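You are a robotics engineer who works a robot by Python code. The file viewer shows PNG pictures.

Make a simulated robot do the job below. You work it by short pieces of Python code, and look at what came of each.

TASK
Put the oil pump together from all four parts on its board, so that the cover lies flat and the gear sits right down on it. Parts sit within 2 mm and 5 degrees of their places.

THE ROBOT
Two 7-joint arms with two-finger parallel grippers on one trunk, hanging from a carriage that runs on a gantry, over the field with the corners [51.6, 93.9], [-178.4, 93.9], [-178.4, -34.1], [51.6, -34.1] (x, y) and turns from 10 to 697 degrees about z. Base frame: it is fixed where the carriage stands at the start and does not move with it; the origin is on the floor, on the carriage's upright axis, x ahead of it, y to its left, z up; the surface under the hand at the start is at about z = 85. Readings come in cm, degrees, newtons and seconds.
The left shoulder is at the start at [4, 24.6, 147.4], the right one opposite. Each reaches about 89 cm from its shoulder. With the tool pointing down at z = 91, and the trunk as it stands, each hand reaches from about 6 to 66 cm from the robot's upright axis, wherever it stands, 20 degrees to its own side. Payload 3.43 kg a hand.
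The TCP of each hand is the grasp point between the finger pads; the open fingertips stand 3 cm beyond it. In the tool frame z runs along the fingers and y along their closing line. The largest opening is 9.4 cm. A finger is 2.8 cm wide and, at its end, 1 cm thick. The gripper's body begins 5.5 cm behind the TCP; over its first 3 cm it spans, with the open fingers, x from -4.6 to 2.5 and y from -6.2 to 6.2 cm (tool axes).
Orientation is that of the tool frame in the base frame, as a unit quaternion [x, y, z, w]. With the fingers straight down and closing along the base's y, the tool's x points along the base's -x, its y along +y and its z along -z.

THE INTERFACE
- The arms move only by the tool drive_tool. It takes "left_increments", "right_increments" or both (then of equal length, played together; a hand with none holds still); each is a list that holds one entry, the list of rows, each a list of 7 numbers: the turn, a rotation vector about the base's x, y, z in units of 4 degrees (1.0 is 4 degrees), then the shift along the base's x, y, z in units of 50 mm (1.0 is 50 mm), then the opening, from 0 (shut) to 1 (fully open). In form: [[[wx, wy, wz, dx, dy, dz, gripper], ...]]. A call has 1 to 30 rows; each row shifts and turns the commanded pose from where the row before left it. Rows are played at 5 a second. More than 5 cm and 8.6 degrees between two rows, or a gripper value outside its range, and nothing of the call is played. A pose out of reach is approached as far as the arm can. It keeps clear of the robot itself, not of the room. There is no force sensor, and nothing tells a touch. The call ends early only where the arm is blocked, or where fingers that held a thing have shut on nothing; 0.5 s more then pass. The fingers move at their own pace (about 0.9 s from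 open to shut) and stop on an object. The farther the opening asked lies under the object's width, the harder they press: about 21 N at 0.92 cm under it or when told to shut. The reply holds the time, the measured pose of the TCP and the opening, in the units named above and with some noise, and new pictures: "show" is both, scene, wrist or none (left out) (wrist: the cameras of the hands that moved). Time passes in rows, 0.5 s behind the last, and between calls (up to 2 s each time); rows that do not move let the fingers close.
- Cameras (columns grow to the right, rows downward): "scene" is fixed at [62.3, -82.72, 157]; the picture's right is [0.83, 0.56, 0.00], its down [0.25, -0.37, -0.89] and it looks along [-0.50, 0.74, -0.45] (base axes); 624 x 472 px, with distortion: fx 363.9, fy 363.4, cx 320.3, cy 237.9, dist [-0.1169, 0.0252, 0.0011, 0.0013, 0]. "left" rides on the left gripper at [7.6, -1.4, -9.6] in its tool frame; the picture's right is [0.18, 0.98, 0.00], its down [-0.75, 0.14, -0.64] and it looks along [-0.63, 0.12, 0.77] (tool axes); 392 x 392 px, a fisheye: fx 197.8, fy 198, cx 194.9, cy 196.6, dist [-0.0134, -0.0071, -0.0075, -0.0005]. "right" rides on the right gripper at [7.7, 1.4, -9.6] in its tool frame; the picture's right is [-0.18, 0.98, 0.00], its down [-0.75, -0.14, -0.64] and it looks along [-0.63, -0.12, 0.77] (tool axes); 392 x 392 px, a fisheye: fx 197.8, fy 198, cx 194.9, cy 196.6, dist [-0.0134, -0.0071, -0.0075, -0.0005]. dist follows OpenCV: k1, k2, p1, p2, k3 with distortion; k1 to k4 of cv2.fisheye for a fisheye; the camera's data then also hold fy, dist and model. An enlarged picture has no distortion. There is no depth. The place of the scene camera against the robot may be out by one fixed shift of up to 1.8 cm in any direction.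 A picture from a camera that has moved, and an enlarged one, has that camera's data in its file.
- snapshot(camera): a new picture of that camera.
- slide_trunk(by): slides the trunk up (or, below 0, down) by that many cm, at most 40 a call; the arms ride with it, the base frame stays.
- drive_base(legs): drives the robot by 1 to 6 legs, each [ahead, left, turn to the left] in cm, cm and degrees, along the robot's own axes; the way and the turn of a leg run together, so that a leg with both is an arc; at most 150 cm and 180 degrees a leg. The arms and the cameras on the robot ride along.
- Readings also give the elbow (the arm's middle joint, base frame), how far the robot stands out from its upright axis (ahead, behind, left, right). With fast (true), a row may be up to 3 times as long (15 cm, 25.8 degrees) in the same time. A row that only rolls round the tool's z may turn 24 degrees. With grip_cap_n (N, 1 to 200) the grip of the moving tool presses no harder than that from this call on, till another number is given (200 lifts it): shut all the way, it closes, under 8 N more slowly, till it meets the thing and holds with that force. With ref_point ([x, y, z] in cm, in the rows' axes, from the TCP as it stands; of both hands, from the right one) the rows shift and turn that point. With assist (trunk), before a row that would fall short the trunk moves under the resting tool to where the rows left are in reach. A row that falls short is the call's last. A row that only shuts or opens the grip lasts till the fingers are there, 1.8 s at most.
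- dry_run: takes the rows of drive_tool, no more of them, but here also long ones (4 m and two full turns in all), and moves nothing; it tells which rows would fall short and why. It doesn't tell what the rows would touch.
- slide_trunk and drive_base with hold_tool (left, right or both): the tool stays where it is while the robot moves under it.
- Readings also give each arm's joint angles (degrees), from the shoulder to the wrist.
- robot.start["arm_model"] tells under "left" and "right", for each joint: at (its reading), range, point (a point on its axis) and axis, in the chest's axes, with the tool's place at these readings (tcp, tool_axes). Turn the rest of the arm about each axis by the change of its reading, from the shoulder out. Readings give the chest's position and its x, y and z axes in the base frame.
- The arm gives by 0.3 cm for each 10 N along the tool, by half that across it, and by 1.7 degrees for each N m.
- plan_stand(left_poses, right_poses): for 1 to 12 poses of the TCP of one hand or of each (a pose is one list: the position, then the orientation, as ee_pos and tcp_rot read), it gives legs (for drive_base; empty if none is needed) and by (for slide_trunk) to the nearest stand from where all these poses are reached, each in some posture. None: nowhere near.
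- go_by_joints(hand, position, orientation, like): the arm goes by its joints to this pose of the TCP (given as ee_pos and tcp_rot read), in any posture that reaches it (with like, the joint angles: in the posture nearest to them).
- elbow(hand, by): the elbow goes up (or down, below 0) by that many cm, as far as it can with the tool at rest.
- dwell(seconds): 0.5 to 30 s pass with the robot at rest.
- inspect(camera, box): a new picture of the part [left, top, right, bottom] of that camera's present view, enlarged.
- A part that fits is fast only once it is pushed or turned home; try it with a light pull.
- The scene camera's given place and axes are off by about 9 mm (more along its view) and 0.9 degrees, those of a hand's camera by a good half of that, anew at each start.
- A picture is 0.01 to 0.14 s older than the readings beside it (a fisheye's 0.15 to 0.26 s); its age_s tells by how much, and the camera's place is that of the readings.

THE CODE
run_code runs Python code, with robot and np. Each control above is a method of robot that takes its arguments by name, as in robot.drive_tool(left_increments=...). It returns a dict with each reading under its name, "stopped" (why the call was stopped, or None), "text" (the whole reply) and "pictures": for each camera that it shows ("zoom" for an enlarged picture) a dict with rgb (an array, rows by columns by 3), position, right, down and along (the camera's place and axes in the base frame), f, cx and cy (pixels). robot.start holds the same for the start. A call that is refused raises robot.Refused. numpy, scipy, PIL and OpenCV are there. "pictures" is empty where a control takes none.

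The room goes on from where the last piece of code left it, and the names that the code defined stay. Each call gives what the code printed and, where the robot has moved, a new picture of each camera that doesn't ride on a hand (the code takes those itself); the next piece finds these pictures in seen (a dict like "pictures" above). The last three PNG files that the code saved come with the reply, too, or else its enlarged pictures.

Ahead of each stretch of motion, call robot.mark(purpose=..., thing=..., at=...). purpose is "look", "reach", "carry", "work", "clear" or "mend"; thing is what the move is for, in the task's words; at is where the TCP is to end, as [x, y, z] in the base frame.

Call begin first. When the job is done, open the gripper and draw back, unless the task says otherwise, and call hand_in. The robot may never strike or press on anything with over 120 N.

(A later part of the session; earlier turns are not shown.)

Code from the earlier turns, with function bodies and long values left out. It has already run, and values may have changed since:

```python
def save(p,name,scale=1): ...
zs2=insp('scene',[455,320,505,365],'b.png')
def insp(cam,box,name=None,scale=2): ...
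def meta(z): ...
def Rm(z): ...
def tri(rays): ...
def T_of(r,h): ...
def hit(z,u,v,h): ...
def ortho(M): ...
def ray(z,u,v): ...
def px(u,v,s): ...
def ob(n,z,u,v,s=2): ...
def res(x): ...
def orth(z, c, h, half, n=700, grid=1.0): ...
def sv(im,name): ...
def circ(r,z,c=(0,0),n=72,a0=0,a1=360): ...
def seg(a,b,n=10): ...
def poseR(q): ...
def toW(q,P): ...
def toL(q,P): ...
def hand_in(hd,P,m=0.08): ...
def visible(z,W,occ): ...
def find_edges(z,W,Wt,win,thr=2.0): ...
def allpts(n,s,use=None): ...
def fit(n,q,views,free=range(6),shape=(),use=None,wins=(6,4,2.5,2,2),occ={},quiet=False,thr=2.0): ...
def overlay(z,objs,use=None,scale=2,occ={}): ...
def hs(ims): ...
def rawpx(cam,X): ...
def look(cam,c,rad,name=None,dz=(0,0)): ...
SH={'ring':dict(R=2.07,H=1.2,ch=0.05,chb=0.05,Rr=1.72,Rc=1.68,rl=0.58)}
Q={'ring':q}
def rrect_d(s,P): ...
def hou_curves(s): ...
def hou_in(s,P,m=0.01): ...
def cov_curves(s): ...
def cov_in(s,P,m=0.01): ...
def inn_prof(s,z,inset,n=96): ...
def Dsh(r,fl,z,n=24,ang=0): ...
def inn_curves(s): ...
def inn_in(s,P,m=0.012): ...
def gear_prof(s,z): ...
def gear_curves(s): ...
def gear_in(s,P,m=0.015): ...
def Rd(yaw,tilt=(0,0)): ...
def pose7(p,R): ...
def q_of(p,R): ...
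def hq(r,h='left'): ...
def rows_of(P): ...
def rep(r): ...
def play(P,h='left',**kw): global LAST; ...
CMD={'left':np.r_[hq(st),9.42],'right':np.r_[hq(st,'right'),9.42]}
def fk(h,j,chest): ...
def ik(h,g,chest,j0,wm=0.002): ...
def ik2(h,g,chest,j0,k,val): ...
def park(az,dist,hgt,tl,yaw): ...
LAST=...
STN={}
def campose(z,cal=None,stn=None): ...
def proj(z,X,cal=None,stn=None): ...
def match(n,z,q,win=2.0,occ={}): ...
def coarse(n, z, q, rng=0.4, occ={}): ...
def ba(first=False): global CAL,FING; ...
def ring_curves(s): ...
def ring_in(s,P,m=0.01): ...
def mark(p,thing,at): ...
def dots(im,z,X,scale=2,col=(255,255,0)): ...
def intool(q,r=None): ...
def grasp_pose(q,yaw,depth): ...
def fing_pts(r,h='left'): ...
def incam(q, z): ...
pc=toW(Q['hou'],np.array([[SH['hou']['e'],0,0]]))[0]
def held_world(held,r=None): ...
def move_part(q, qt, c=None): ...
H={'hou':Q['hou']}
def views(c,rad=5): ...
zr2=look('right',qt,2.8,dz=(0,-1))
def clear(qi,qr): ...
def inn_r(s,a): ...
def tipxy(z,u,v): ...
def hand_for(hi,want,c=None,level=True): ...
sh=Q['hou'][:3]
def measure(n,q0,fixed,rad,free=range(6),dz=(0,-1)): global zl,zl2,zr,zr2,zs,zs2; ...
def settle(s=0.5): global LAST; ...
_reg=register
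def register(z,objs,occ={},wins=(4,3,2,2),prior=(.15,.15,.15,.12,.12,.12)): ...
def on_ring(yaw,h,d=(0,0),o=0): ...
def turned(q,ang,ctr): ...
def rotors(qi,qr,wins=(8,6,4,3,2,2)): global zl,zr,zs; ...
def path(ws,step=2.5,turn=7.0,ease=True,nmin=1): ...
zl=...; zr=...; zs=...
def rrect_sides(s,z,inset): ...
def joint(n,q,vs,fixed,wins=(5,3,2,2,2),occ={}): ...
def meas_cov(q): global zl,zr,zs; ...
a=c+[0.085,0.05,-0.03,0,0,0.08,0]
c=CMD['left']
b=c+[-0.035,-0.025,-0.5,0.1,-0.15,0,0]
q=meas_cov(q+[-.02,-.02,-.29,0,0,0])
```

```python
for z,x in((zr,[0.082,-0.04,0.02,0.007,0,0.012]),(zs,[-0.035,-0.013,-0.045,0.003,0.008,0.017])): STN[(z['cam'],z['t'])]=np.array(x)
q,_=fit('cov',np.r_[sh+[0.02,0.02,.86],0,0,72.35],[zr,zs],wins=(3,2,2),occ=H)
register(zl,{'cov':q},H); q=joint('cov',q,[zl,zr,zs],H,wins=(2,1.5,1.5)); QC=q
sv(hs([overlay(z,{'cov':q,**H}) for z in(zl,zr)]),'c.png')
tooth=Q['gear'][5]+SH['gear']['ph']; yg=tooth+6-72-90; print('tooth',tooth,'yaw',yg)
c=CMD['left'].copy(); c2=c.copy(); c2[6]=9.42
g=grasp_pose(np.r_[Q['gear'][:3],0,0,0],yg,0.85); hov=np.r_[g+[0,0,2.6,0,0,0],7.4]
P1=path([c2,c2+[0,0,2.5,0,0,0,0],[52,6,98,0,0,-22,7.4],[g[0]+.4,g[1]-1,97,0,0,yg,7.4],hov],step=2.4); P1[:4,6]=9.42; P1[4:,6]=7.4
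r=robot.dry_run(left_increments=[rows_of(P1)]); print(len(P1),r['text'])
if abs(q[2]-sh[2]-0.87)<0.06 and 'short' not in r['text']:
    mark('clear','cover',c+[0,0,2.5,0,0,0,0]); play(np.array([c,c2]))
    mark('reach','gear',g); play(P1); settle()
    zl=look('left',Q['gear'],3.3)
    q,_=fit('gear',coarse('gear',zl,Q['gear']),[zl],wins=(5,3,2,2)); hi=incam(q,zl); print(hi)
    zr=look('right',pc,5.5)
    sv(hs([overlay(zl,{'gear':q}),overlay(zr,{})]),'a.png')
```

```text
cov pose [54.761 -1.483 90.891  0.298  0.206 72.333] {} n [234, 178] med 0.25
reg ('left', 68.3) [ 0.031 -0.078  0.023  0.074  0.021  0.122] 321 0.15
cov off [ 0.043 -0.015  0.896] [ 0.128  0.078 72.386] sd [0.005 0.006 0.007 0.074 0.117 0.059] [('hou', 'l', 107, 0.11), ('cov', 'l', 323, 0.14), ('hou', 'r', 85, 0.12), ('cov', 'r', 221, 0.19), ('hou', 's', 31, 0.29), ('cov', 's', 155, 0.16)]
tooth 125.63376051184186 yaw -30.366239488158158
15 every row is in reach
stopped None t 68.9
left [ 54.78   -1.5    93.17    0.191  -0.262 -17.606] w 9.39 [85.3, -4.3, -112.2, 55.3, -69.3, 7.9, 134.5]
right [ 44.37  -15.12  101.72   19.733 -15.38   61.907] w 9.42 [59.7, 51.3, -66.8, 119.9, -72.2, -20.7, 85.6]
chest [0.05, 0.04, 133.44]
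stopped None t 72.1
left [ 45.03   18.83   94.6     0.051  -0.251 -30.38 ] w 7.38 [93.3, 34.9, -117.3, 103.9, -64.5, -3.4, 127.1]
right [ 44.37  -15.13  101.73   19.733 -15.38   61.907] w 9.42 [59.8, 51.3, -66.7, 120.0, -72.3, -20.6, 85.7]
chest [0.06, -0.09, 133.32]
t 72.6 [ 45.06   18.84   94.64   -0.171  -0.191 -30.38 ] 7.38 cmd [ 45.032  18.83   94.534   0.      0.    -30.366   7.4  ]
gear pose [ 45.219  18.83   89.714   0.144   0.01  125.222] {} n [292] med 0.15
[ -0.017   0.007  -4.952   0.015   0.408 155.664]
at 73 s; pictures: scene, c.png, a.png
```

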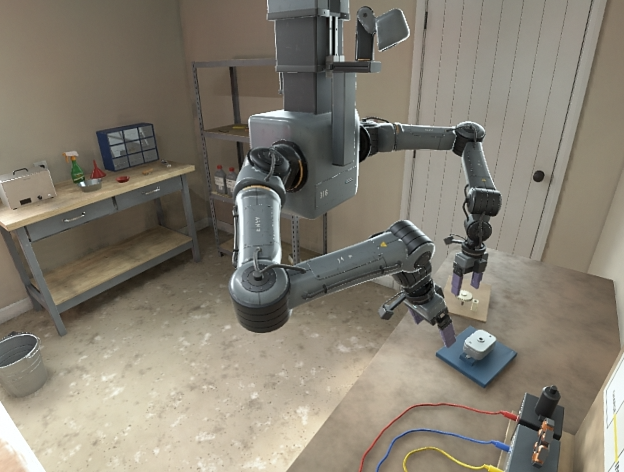

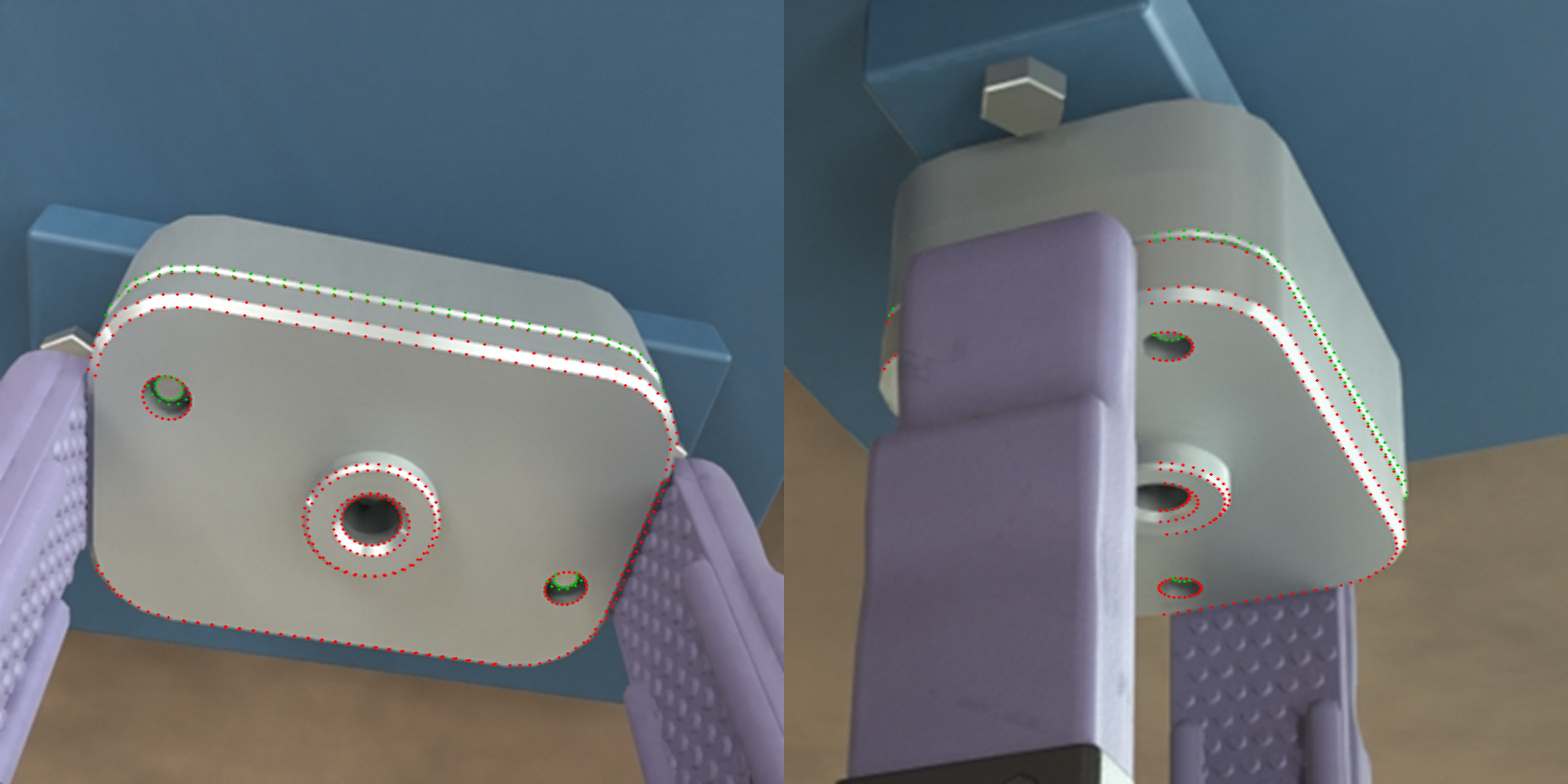

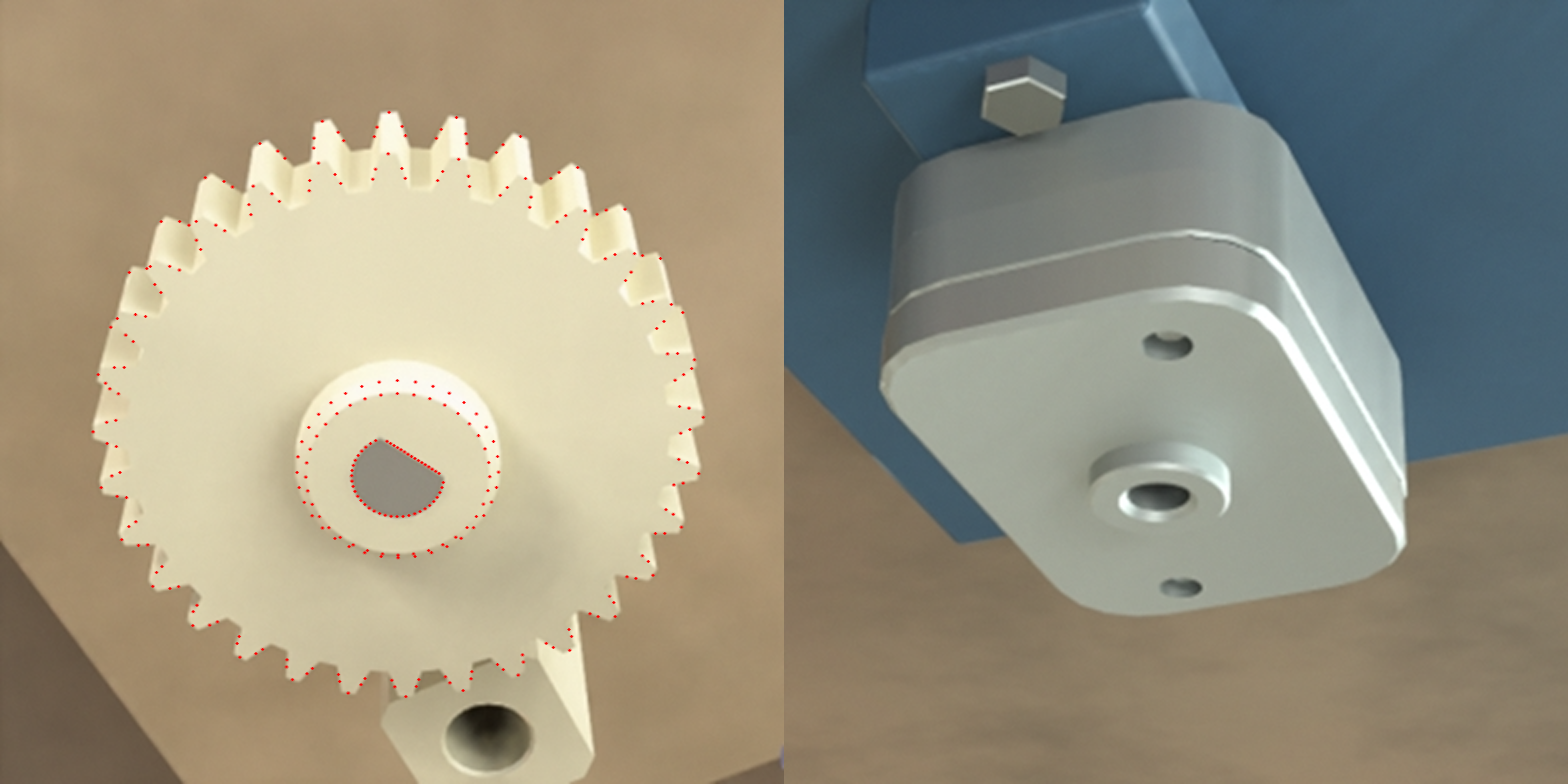

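```python
zs=look('scene',pc,5.5,dz=(0,2))
for z in(zr,zs): STN[(z['cam'],z['t'])]=STN[(z['cam'],68.3)].copy()
QC2=joint('cov',QC,[zr,zs],H,wins=(2,1.5,1.5))
c=CMD['left']; g=hand_for(hi,[0.04,-0.06,-2.2,156-SH['gear']['ph']]); print(g)
P=path([c,np.r_[g,7.4]],step=0.7); P[2:,6]=6.4; P=np.vstack([P,P[-1],np.r_[g,0]])
mark('reach','gear',g); play(P,grip_cap_n=15)
zl=look('left',Q['gear'],3.5); zs=look('scene',Q['gear'],5,dz=(-4,1)); q,_=fit('gear',coarse('gear',zl,q),[zl],wins=(5,3,2,2)); held=incam(q,zl); print(held)
sv(overlay(zl,{'gear':q}),'a.png'); sv(overlay(zs,{'gear':Q['gear']}),'b.png')
```

```text
cov off [ 0.041 -0.025  0.904] [ 0.104  0.027 72.404] sd [0.006 0.01  0.009 0.049 0.064 0.053] [('hou', 'r', 117, 0.12), ('cov', 'r', 363, 0.15), ('hou', 's', 76, 0.34), ('cov', 's', 383, 0.19)]
[ 45.017  18.916  91.782   0.      0.    -30.265]
stopped None t 74.9
left [ 45.06   18.98   91.67   -0.06   -0.221 -30.38 ] w 5.18 [90.0, 34.0, -118.1, 100.9, -62.2, -5.3, 125.3]
right [ 44.38  -15.12  101.73   19.733 -15.38   61.907] w 9.42 [59.8, 51.3, -66.7, 120.0, -72.3, -20.6, 85.7]
chest [0.07, -0.08, 133.32]
gear pose [ 45.033  18.832  89.669   0.258  -0.035 125.141] {} n [262] med 0.15
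[ -0.042  -0.066  -2.077   0.236   0.367 155.588]
at 75 s; pictures: scene, a.png, b.png
```

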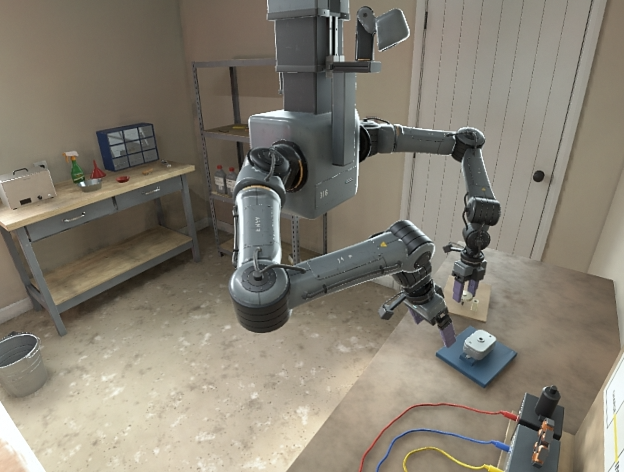

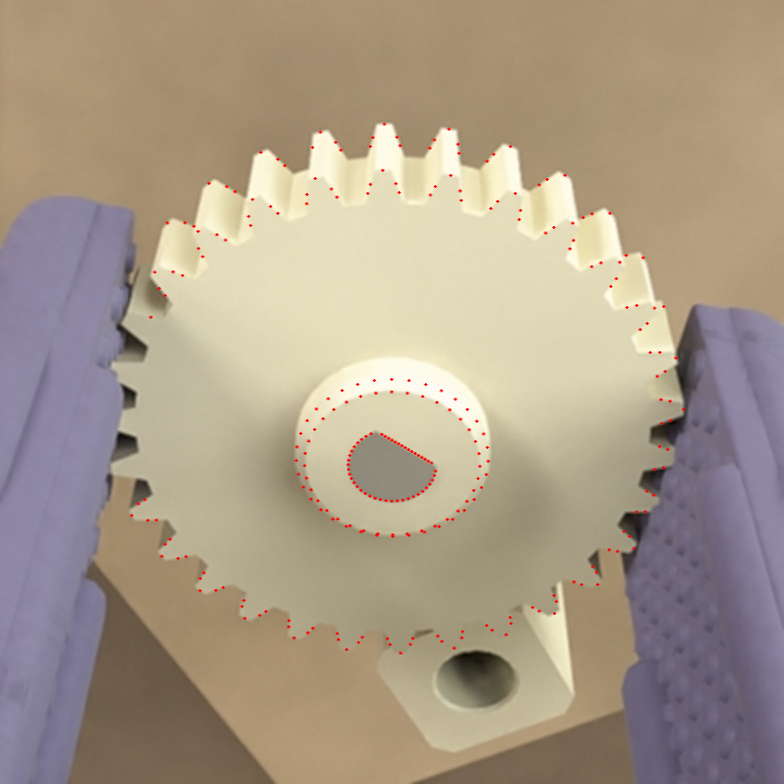

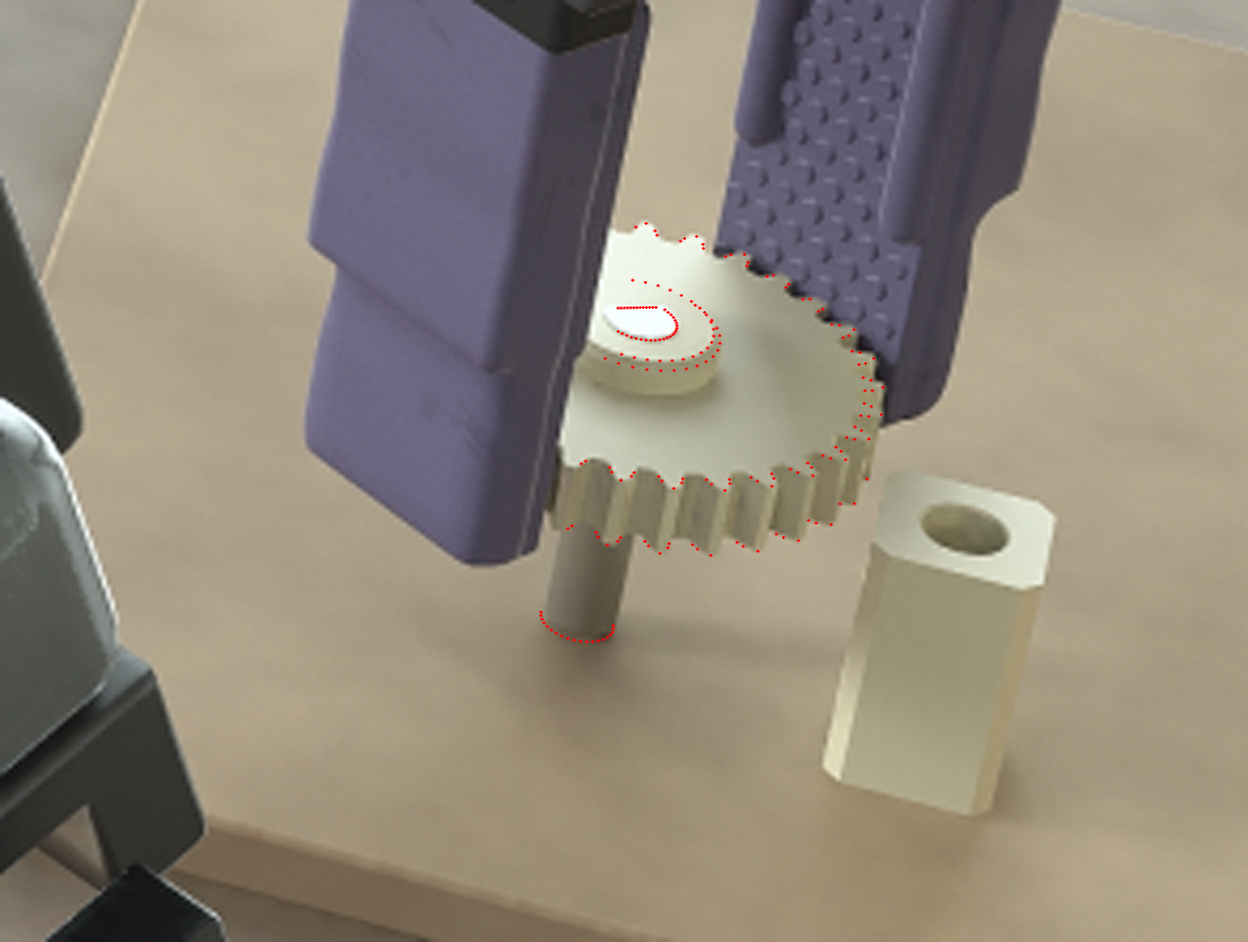

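```python
QC=np.r_[(QC[:3]+QC2[:3])/2,0,0,72.39]; HC={'hou':Q['hou'],'cov':QC}
SH['gear'].update(L=3.9,cht=0.07)
c=CMD['left']; yh=62.4-held[5]
e=np.r_[QC[:3]+[0,0,0.4+3.9+0.45]-poseR([0,0,0,0,0,yh])@held[:3],0,0,yh,0]
P=np.vstack([c,c+[0,0,.15,0,0,0,0],c+[0,0,.45,0,0,0,0],path([c+[0,0,1,0,0,0,0],c+[0,-.2,4.5,0,0,-2,0],[49,10,99.8,0,0,-60,0],[e[0]-.6,e[1]+1.2,99.7,0,0,yh+2,0],e+[0,0,1.0,0,0,0,0],e],step=2.2)])
r=robot.dry_run(left_increments=[rows_of(P)]); print(len(P),r['text'])
def meas_gear(q):
    global zl,zr,zs,zr2,zs2
    h=q[2]-QC[2]
    zl=look('left',QC,5,dz=(0,h*.5)); zr=look('right',QC,4.8,dz=(-1,h)); zs=look('scene',QC,4.8,dz=(-1,h))
    zr2=look('right',QC,2,dz=(0,2)); zs2=look('scene',QC,2,dz=(0,2)); zl2=look('left',q,3.2)
    for z in(zr,zs): STN[(z['cam'],z['t'])]=np.zeros(6); _reg(z,{'cov':QC},{'gear':q},wins=(8,6,4,3,2,2))
    register(zl,{'cov':QC},{'gear':q})
    q,_=fit('gear',coarse('gear',zl2,q),[zl2],wins=(4,3,2))
    q=joint('gear',q,[zl,zl2,zr,zr2,zs],{'cov':QC},wins=(4,3,2,2)); print('held',incam(q,zl2),'tip-hole',toW(q,np.array([[0,0,-3.9]]))[0]-QC[:3]-[0,0,.4])
    sv(hs([overlay(z,{'gear':q,'cov':QC}) for z in(zl,zr)]),'a.png'); sv(overlay(zs,{'gear':q,'cov':QC}),'b.png'); sv(hs([overlay(zr2,{'gear':q,'cov':QC}),overlay(zr2,{})]),'c.png'); return q
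if 'short' not in r['text']:
    mark('carry','gear',e-[0,0,3.45,0,0,0,0]); play(P)
    if not LAST['stopped']: settle(); q=meas_gear(held_world(held))
```

```text
20 every row is in reach
stopped None t 79.1
left [ 54.96   -1.69   97.72   -0.162   0.005 -93.403] w 5.18 [95.6, -4.7, -121.0, 63.0, -63.6, 18.8, 67.4]
right [ 44.37  -15.11  101.73   19.733 -15.38   61.907] w 9.42 [59.8, 51.3, -66.7, 120.0, -72.4, -20.6, 85.7]
chest [0.07, -0.08, 133.32]
t 79.6 [ 54.95   -1.68   97.73   -0.162   0.005 -93.403] 5.18 cmd [ 54.812  -1.556  97.732   0.      0.    -93.188   0.   ]
reg ('right', 79.6) [ 0.085 -0.036  0.158  0.041 -0.009 -0.016] 337 0.15
reg ('scene', 79.6) [ 0.013 -0.035  0.125 -0.024  0.023  0.016] 314 0.16
reg ('left', 79.6) [ 0.112 -0.029  0.439 -0.07   0.02   0.006] 186 0.34
gear pose [54.904 -1.838 95.411  0.007 -0.076 62.301] {} n [268] med 0.11
gear off [ 0.186 -0.351  5.426] [-0.113 -0.234 62.439] sd [0.005 0.006 0.005 0.116 0.095 0.077] [('cov', 'l', 197, 0.48), ('gear', 'l', 249, 0.11), ('cov', 'l', 52, 0.25), ('gear', 'l', 250, 0.12), ('cov', 'r', 326, 0.16), ('gear', 'r', 102, 1.0), ('cov', 'r', 324, 0.23), ('gear', 'r', 96, 1.14), ('cov', 's', 293, 0.19), ('gear', 's', 113, 0.71)]
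held [ -0.036  -0.066  -2.088   0.225   0.194 155.559] tip-hole [ 0.16  -0.338  0.226]
at 80 s; pictures: scene, a.png, b.png, c.png
```

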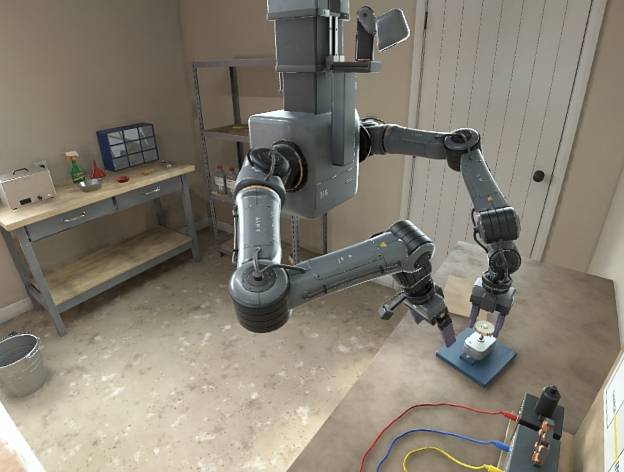

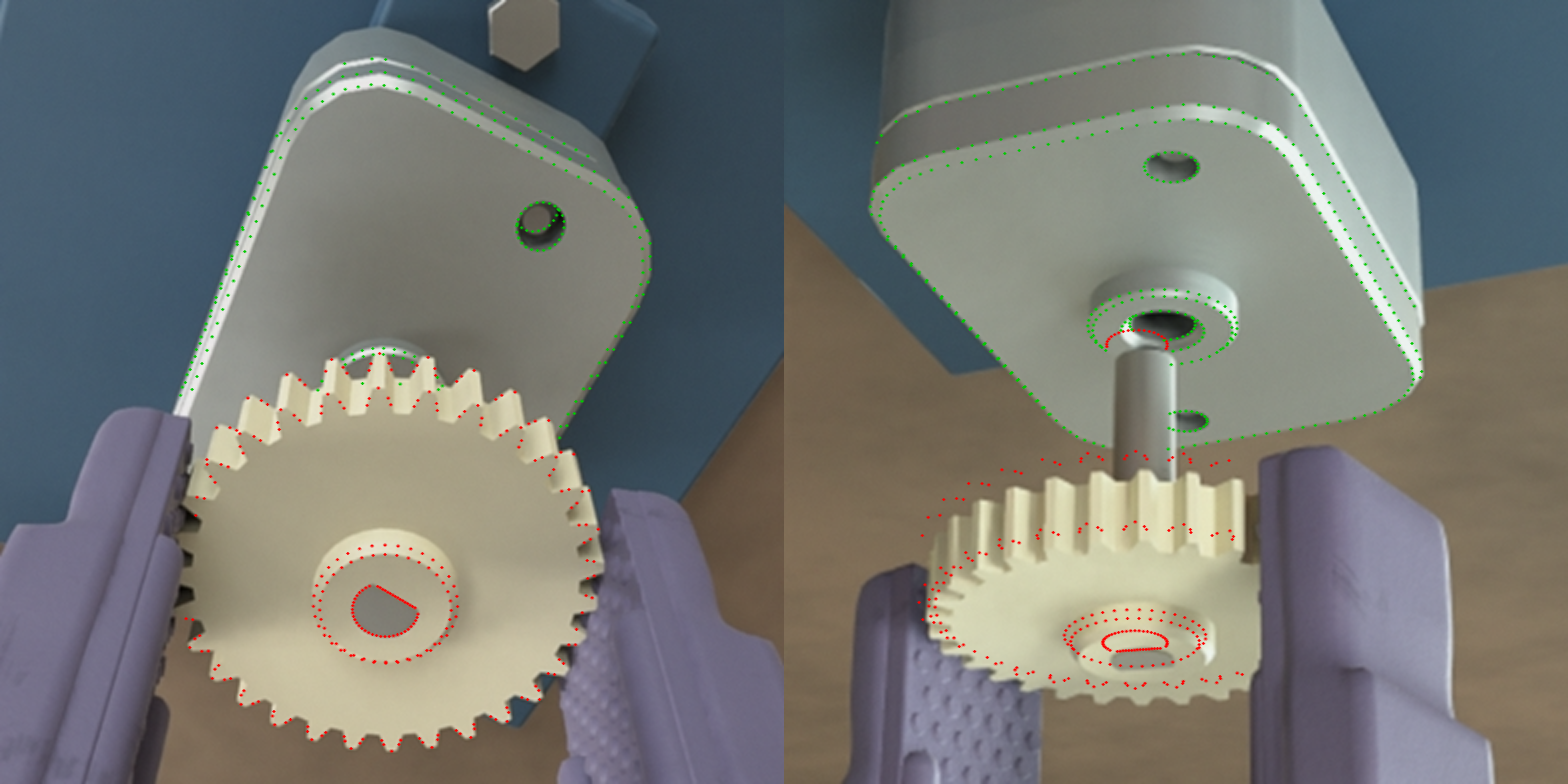

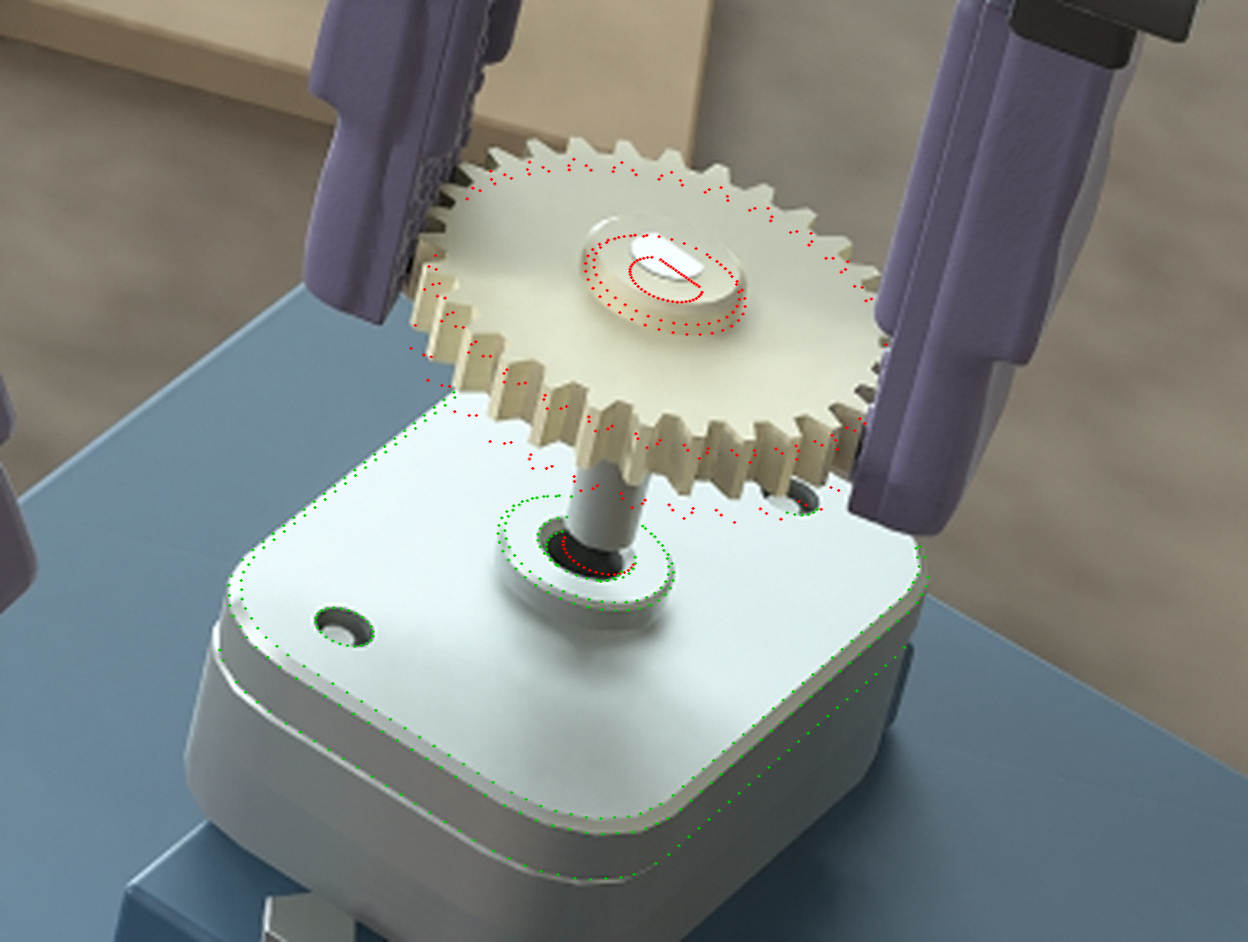

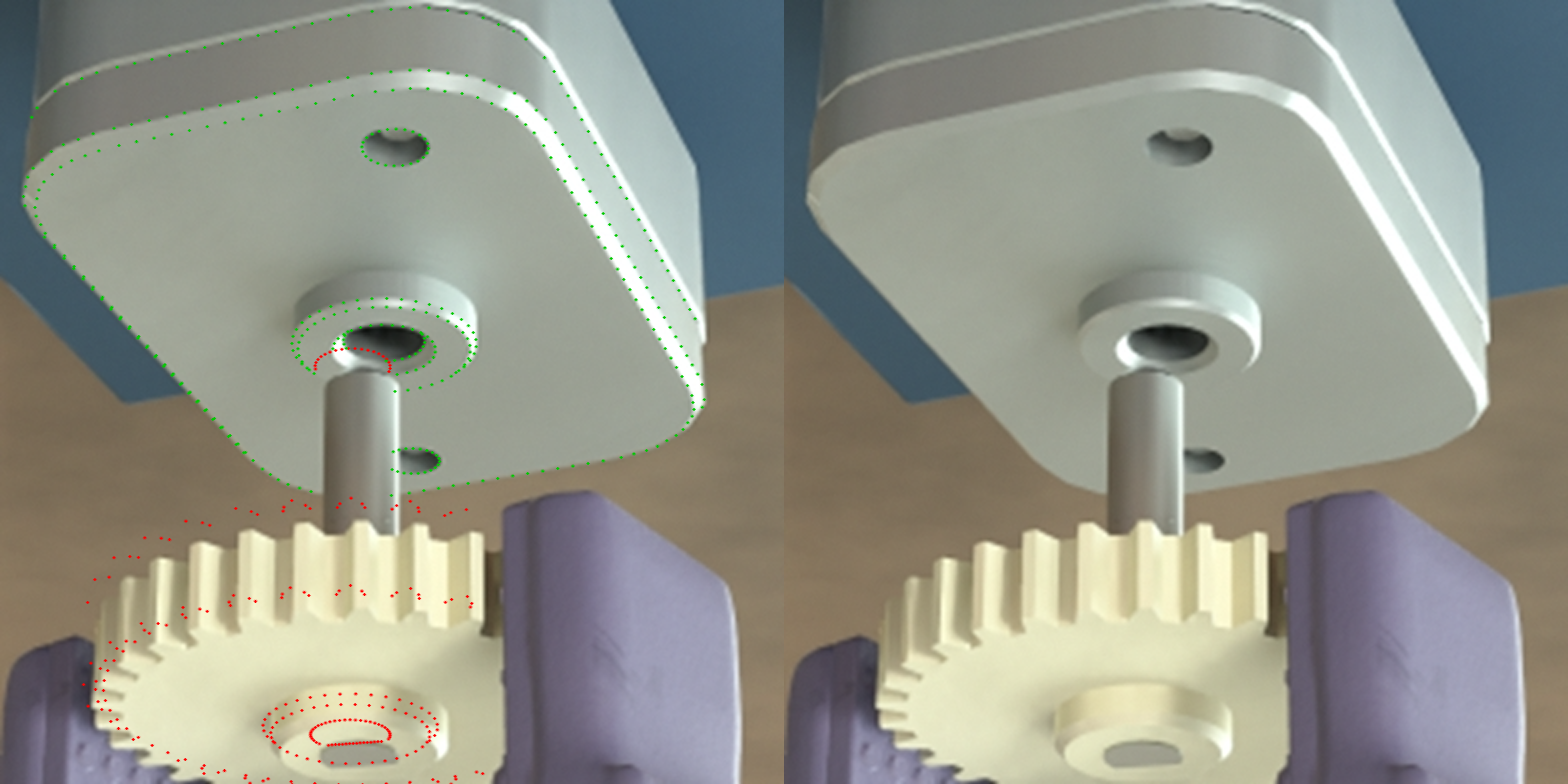

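```python
def meas_gear(q):
    global zl,zr,zs,zr2
    h=q[2]-QC[2]
    zl=look('left',QC,5,dz=(0,h*.5)); zr=look('right',QC,4.8,dz=(-1,h)); zs=look('scene',QC,4.8,dz=(-1,h)); zr2=look('right',QC,2,dz=(0,2))
    for z in(zr,zs): STN[(z['cam'],z['t'])]=np.zeros(6); _reg(z,{'cov':QC},{'gear':q},wins=(8,6,4,3,2,2),prior=(.06,.06,.04,.08,.08,.08))
    a=coarse('gear',zr,q,.35,{'cov':QC}); b=coarse('gear',zs,q,.35,{'cov':QC})
    X,er=tri([ray(z,*proj(z,k[:3])[0]) for z,k in((zr,a),(zs,b))]); print(X,er)
    q,_=fit('gear',np.r_[X,q[3:]],[zr,zs],wins=(4,3,2),occ={'cov':QC})
    register(zl,{'gear':q})
    q=joint('gear',q,[zl,zr,zs],{'cov':QC},wins=(4,3,2,2)); print('held',incam(q,zl),'tip-hole',toW(q,np.array([[0,0,-3.9]]))[0]-QC[:3]-[0,0,.4])
    sv(hs([overlay(z,{'gear':q,'cov':QC}) for z in(zl,zr)]),'a.png'); sv(overlay(zs,{'gear':q,'cov':QC}),'b.png'); return q
q=meas_gear(held_world(held))
```

```text
reg ('right', 79.6) [ 0.068 -0.005  0.1    0.084  0.019  0.003] 342 0.17
reg ('scene', 79.6) [ 0.019 -0.019  0.033 -0.003  0.     0.012] 315 0.18
[54.84  -1.772 95.686] [0.01, 0.01]
gear pose [54.837 -1.752 95.677  0.16  -0.05  62.279] {} n [240, 277] med 0.35
reg ('left', 79.6) [0.059 0.091 0.189 0.015 0.008 0.013] 253 0.11
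gear off [ 0.129 -0.265  5.674] [ 0.11  -0.103 62.251] sd [0.003 0.006 0.005 0.071 0.074 0.055] [('cov', 'l', 211, 0.18), ('gear', 'l', 253, 0.11), ('cov', 'r', 337, 0.22), ('gear', 'r', 230, 0.26), ('cov', 's', 314, 0.19), ('gear', 's', 258, 0.21)]
held [ -0.046  -0.067  -2.073   0.189   0.302 155.557] tip-hole [ 0.095 -0.238  0.474]
at 80 s; pictures: a.png, b.png
```

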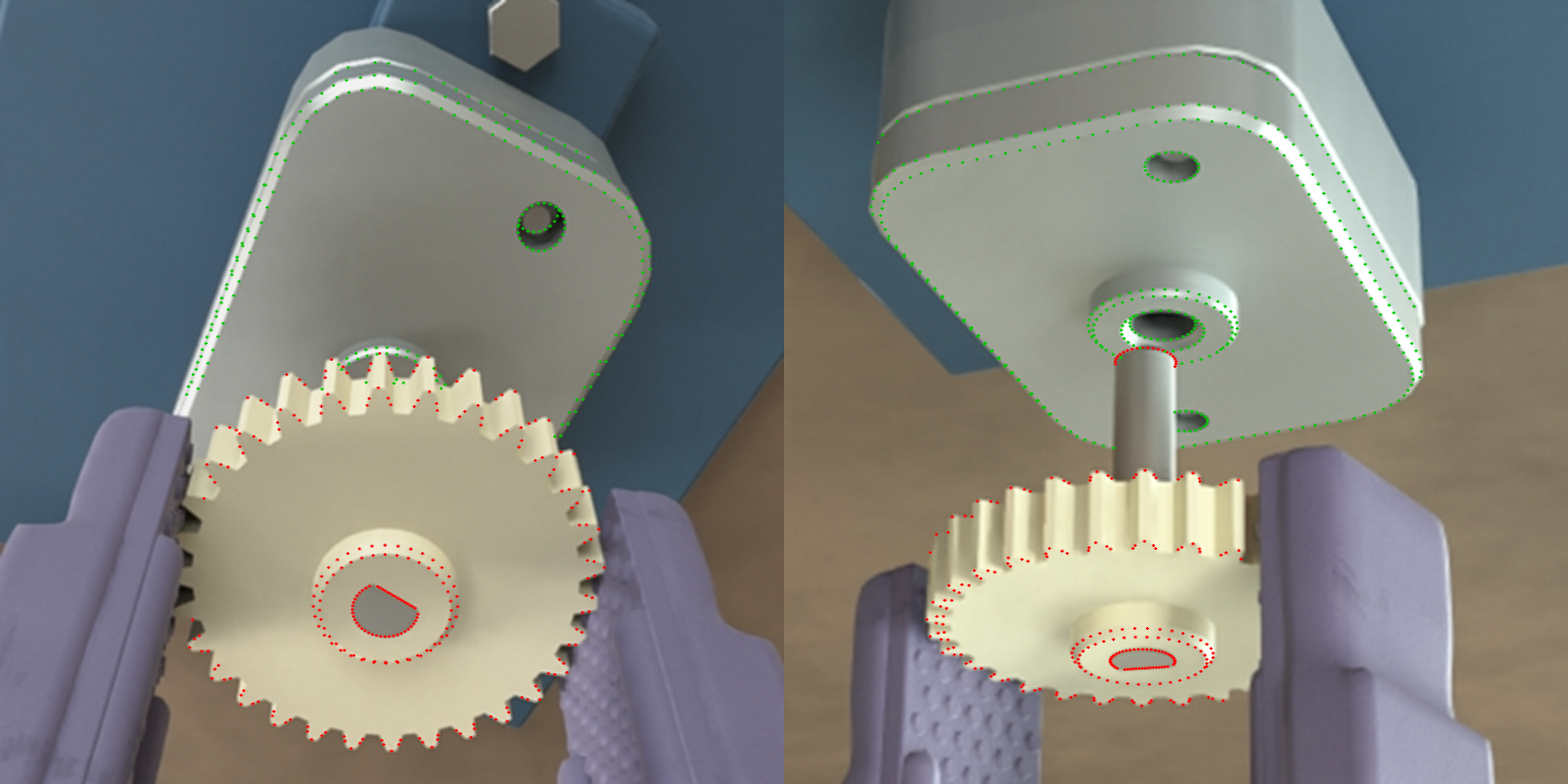

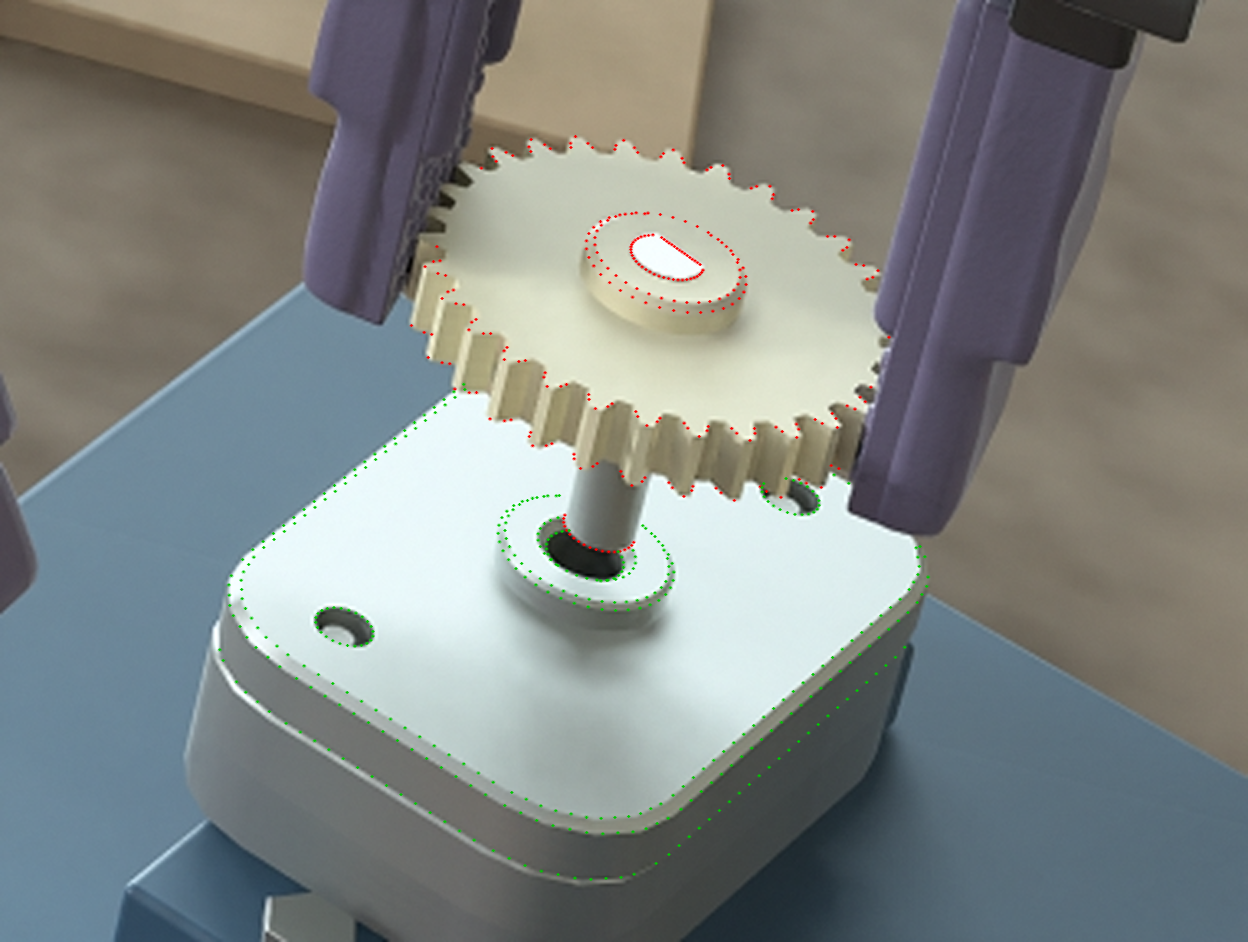

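```python
c=CMD['left']; a=c+[-0.115,0.255,-0.25,0,0,0.2,0]; b=a+[0,0,-1.05,0,0,0,0]
mark('carry','gear',b-[0,0,2.2,0,0,0,0]); play(np.array([c,c+(a-c)*.6,a,a+(b-a)*.2,a+(b-a)*.45,a+(b-a)*.75,b])); settle()
q=meas_gear(q+(b-c)[:6])
```

```text
stopped None t 81.0
left [ 54.79   -1.32   96.41   -0.079   0.083 -93.241] w 5.18 [94.2, -4.4, -121.4, 63.1, -62.8, 17.7, 67.3]
right [ 44.37  -15.12  101.73   19.733 -15.38   61.907] w 9.42 [59.8, 51.3, -66.7, 120.0, -72.3, -20.6, 85.7]
chest [0.06, -0.08, 133.32]
t 81.5 [ 54.79   -1.32   96.43   -0.079   0.083 -93.241] 5.18 cmd [ 54.697  -1.301  96.432   0.      0.    -92.988   0.   ]
reg ('right', 81.5) [-0.003 -0.015  0.009  0.04   0.01   0.023] 295 0.16
reg ('scene', 81.5) [ 0.003  0.006  0.013 -0.021  0.025  0.004] 282 0.18
[54.689 -1.491 94.313] [0.01, 0.01]
gear pose [54.701 -1.487 94.314  0.108 -0.04  62.285] {} n [221, 257] med 0.26
reg ('left', 81.5) [ 0.162  0.15   0.13   0.015 -0.003  0.001] 254 0.11
gear off [-0.006  0.006  4.306] [ 0.087 -0.092 62.275] sd [0.003 0.005 0.005 0.077 0.08  0.052] [('cov', 'l', 140, 0.14), ('gear', 'l', 254, 0.1), ('cov', 'r', 291, 0.19), ('gear', 'r', 203, 0.2), ('cov', 's', 282, 0.19), ('gear', 's', 246, 0.23)]
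held [ -0.047  -0.07   -2.078   0.065   0.304 155.511] tip-hole [-0.041  0.032 -0.894]
at 82 s; pictures: scene, a.png, b.png
```

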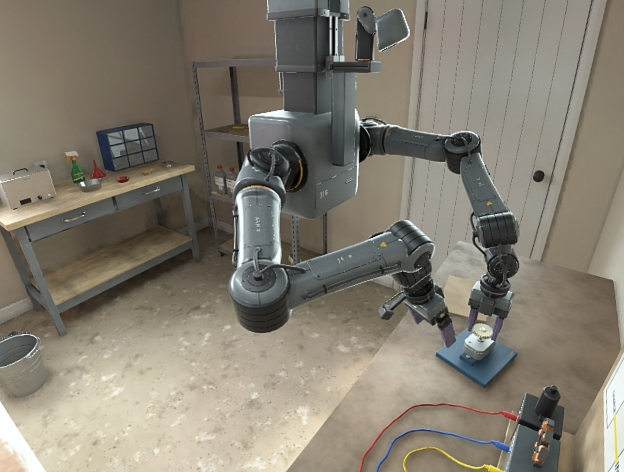

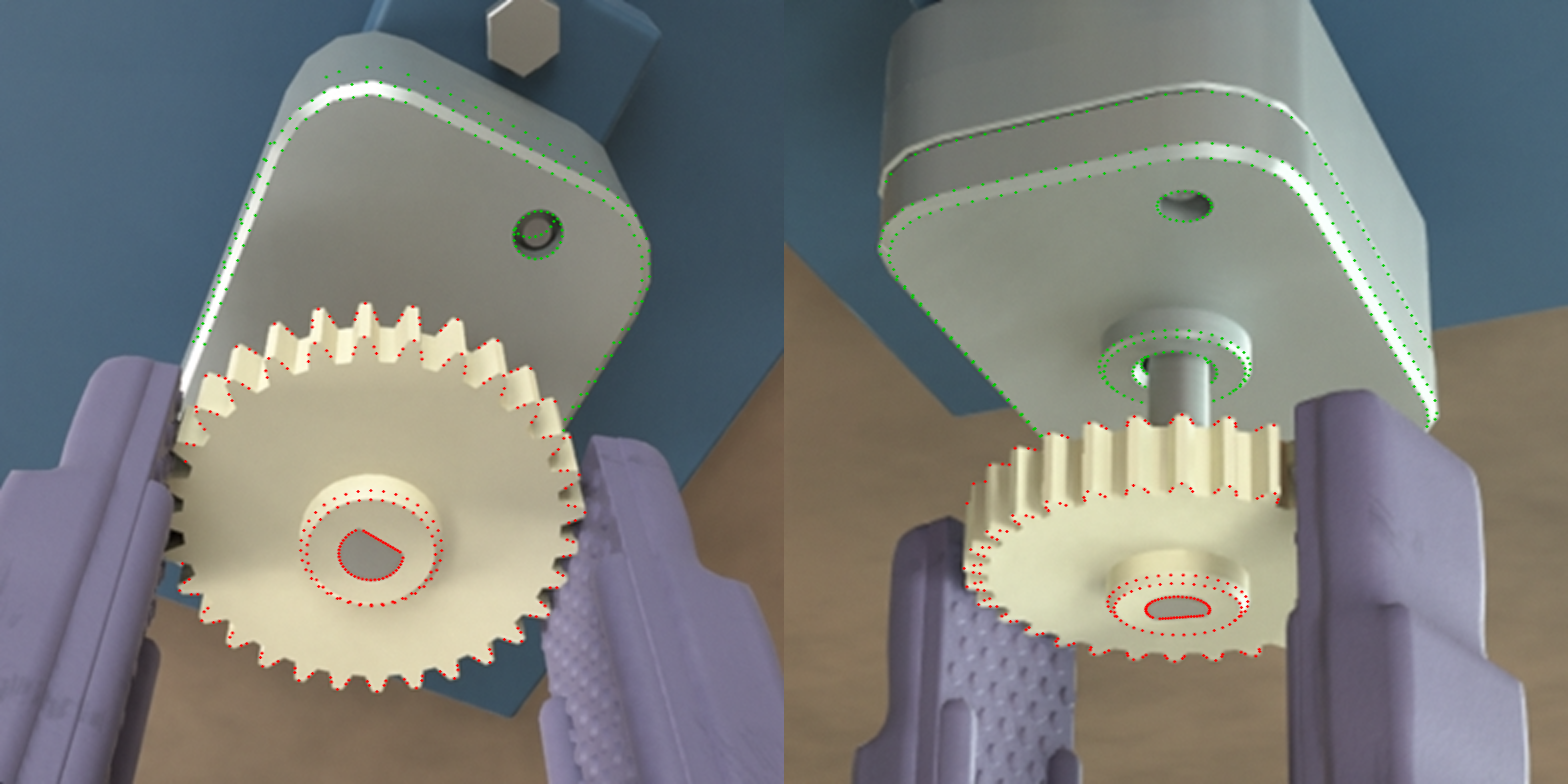

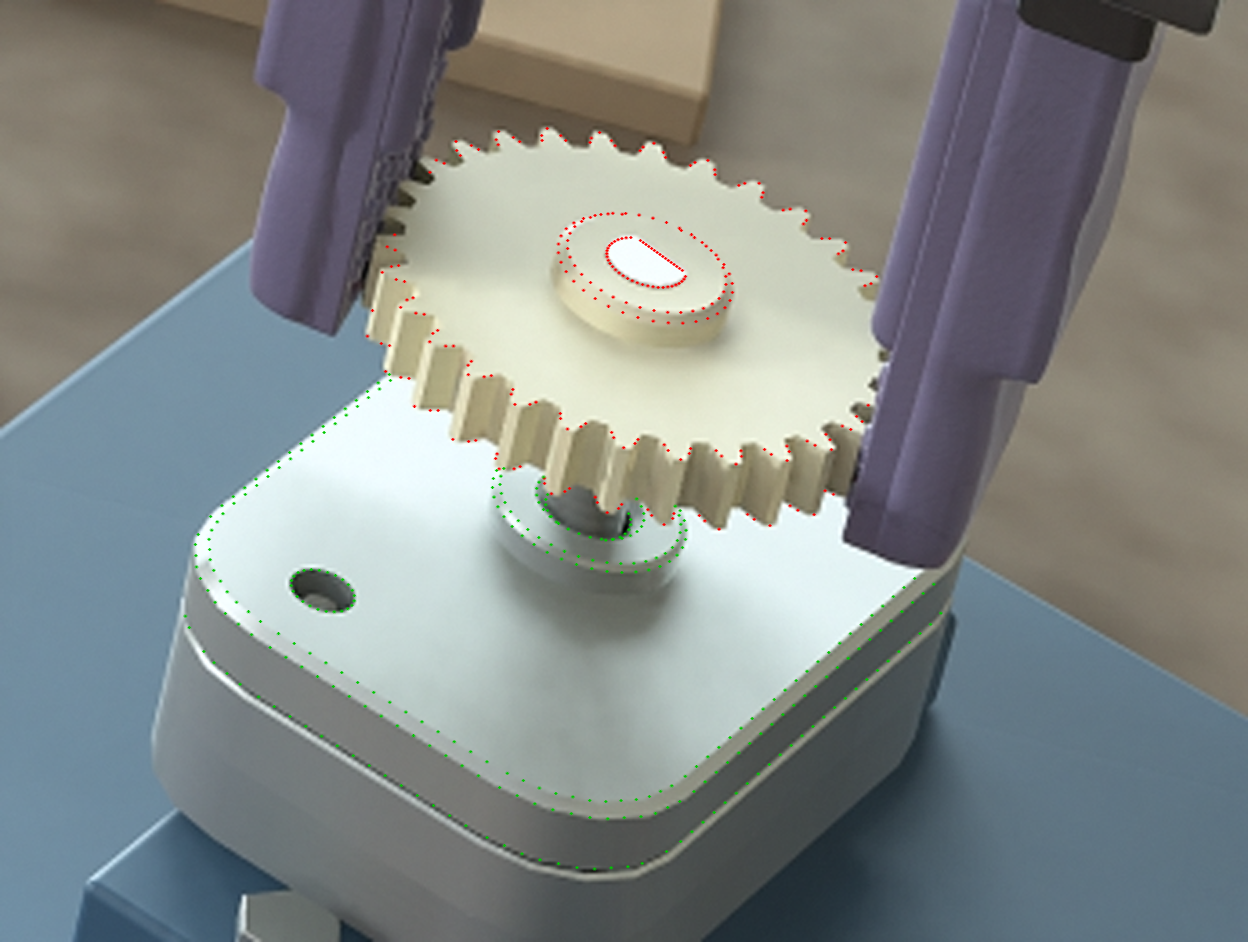

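```python
def meas_all(qg,qc):
    for z in(zr,zs): STN[(z['cam'],z['t'])]=STN[(z['cam'],72.6)].copy()
    a=coarse('cov',zr,qc,.2,{'gear':qg}); b=coarse('cov',zs,qc,.2,{'gear':qg})
    X,er=tri([ray(z,*proj(z,k[:3])[0]) for z,k in((zr,a),(zs,b))])
    qc=joint('cov',np.r_[X,qc[3:]],[zr,zs],H,wins=(2,1.5,1.5),occ={'gear':qg})
    a=coarse('gear',zr,qg,.45,{'cov':qc}); b=coarse('gear',zs,qg,.45,{'cov':qc})
    X,er=tri([ray(z,*proj(z,k[:3])[0]) for z,k in((zr,a),(zs,b))])
    qg,_=fit('gear',np.r_[X,qg[3:]],[zr,zs],wins=(4,3,2),occ={'cov':qc}); print('gear off',qg[:3]-sh)
    sv(overlay(zr,{'gear':qg,'cov':qc,**H}),'a.png'); sv(overlay(zs,{'gear':qg,'cov':qc,**H}),'b.png'); return qg,qc
qg,qc=meas_all(q,QC)
```

```text
cov off [-0.016  0.025  0.909] [ 0.019  0.052 72.446] sd [0.004 0.01  0.008 0.086 0.086 0.066] [('hou', 'r', 93, 0.24), ('cov', 'r', 290, 0.17), ('hou', 's', 122, 0.34), ('cov', 's', 277, 0.18)]
gear pose [54.645 -1.44  94.322  0.135 -0.027 62.312] {} n [220, 260] med 0.27
gear off [-0.062  0.05   4.317]
at 82 s; pictures: a.png, b.png
```

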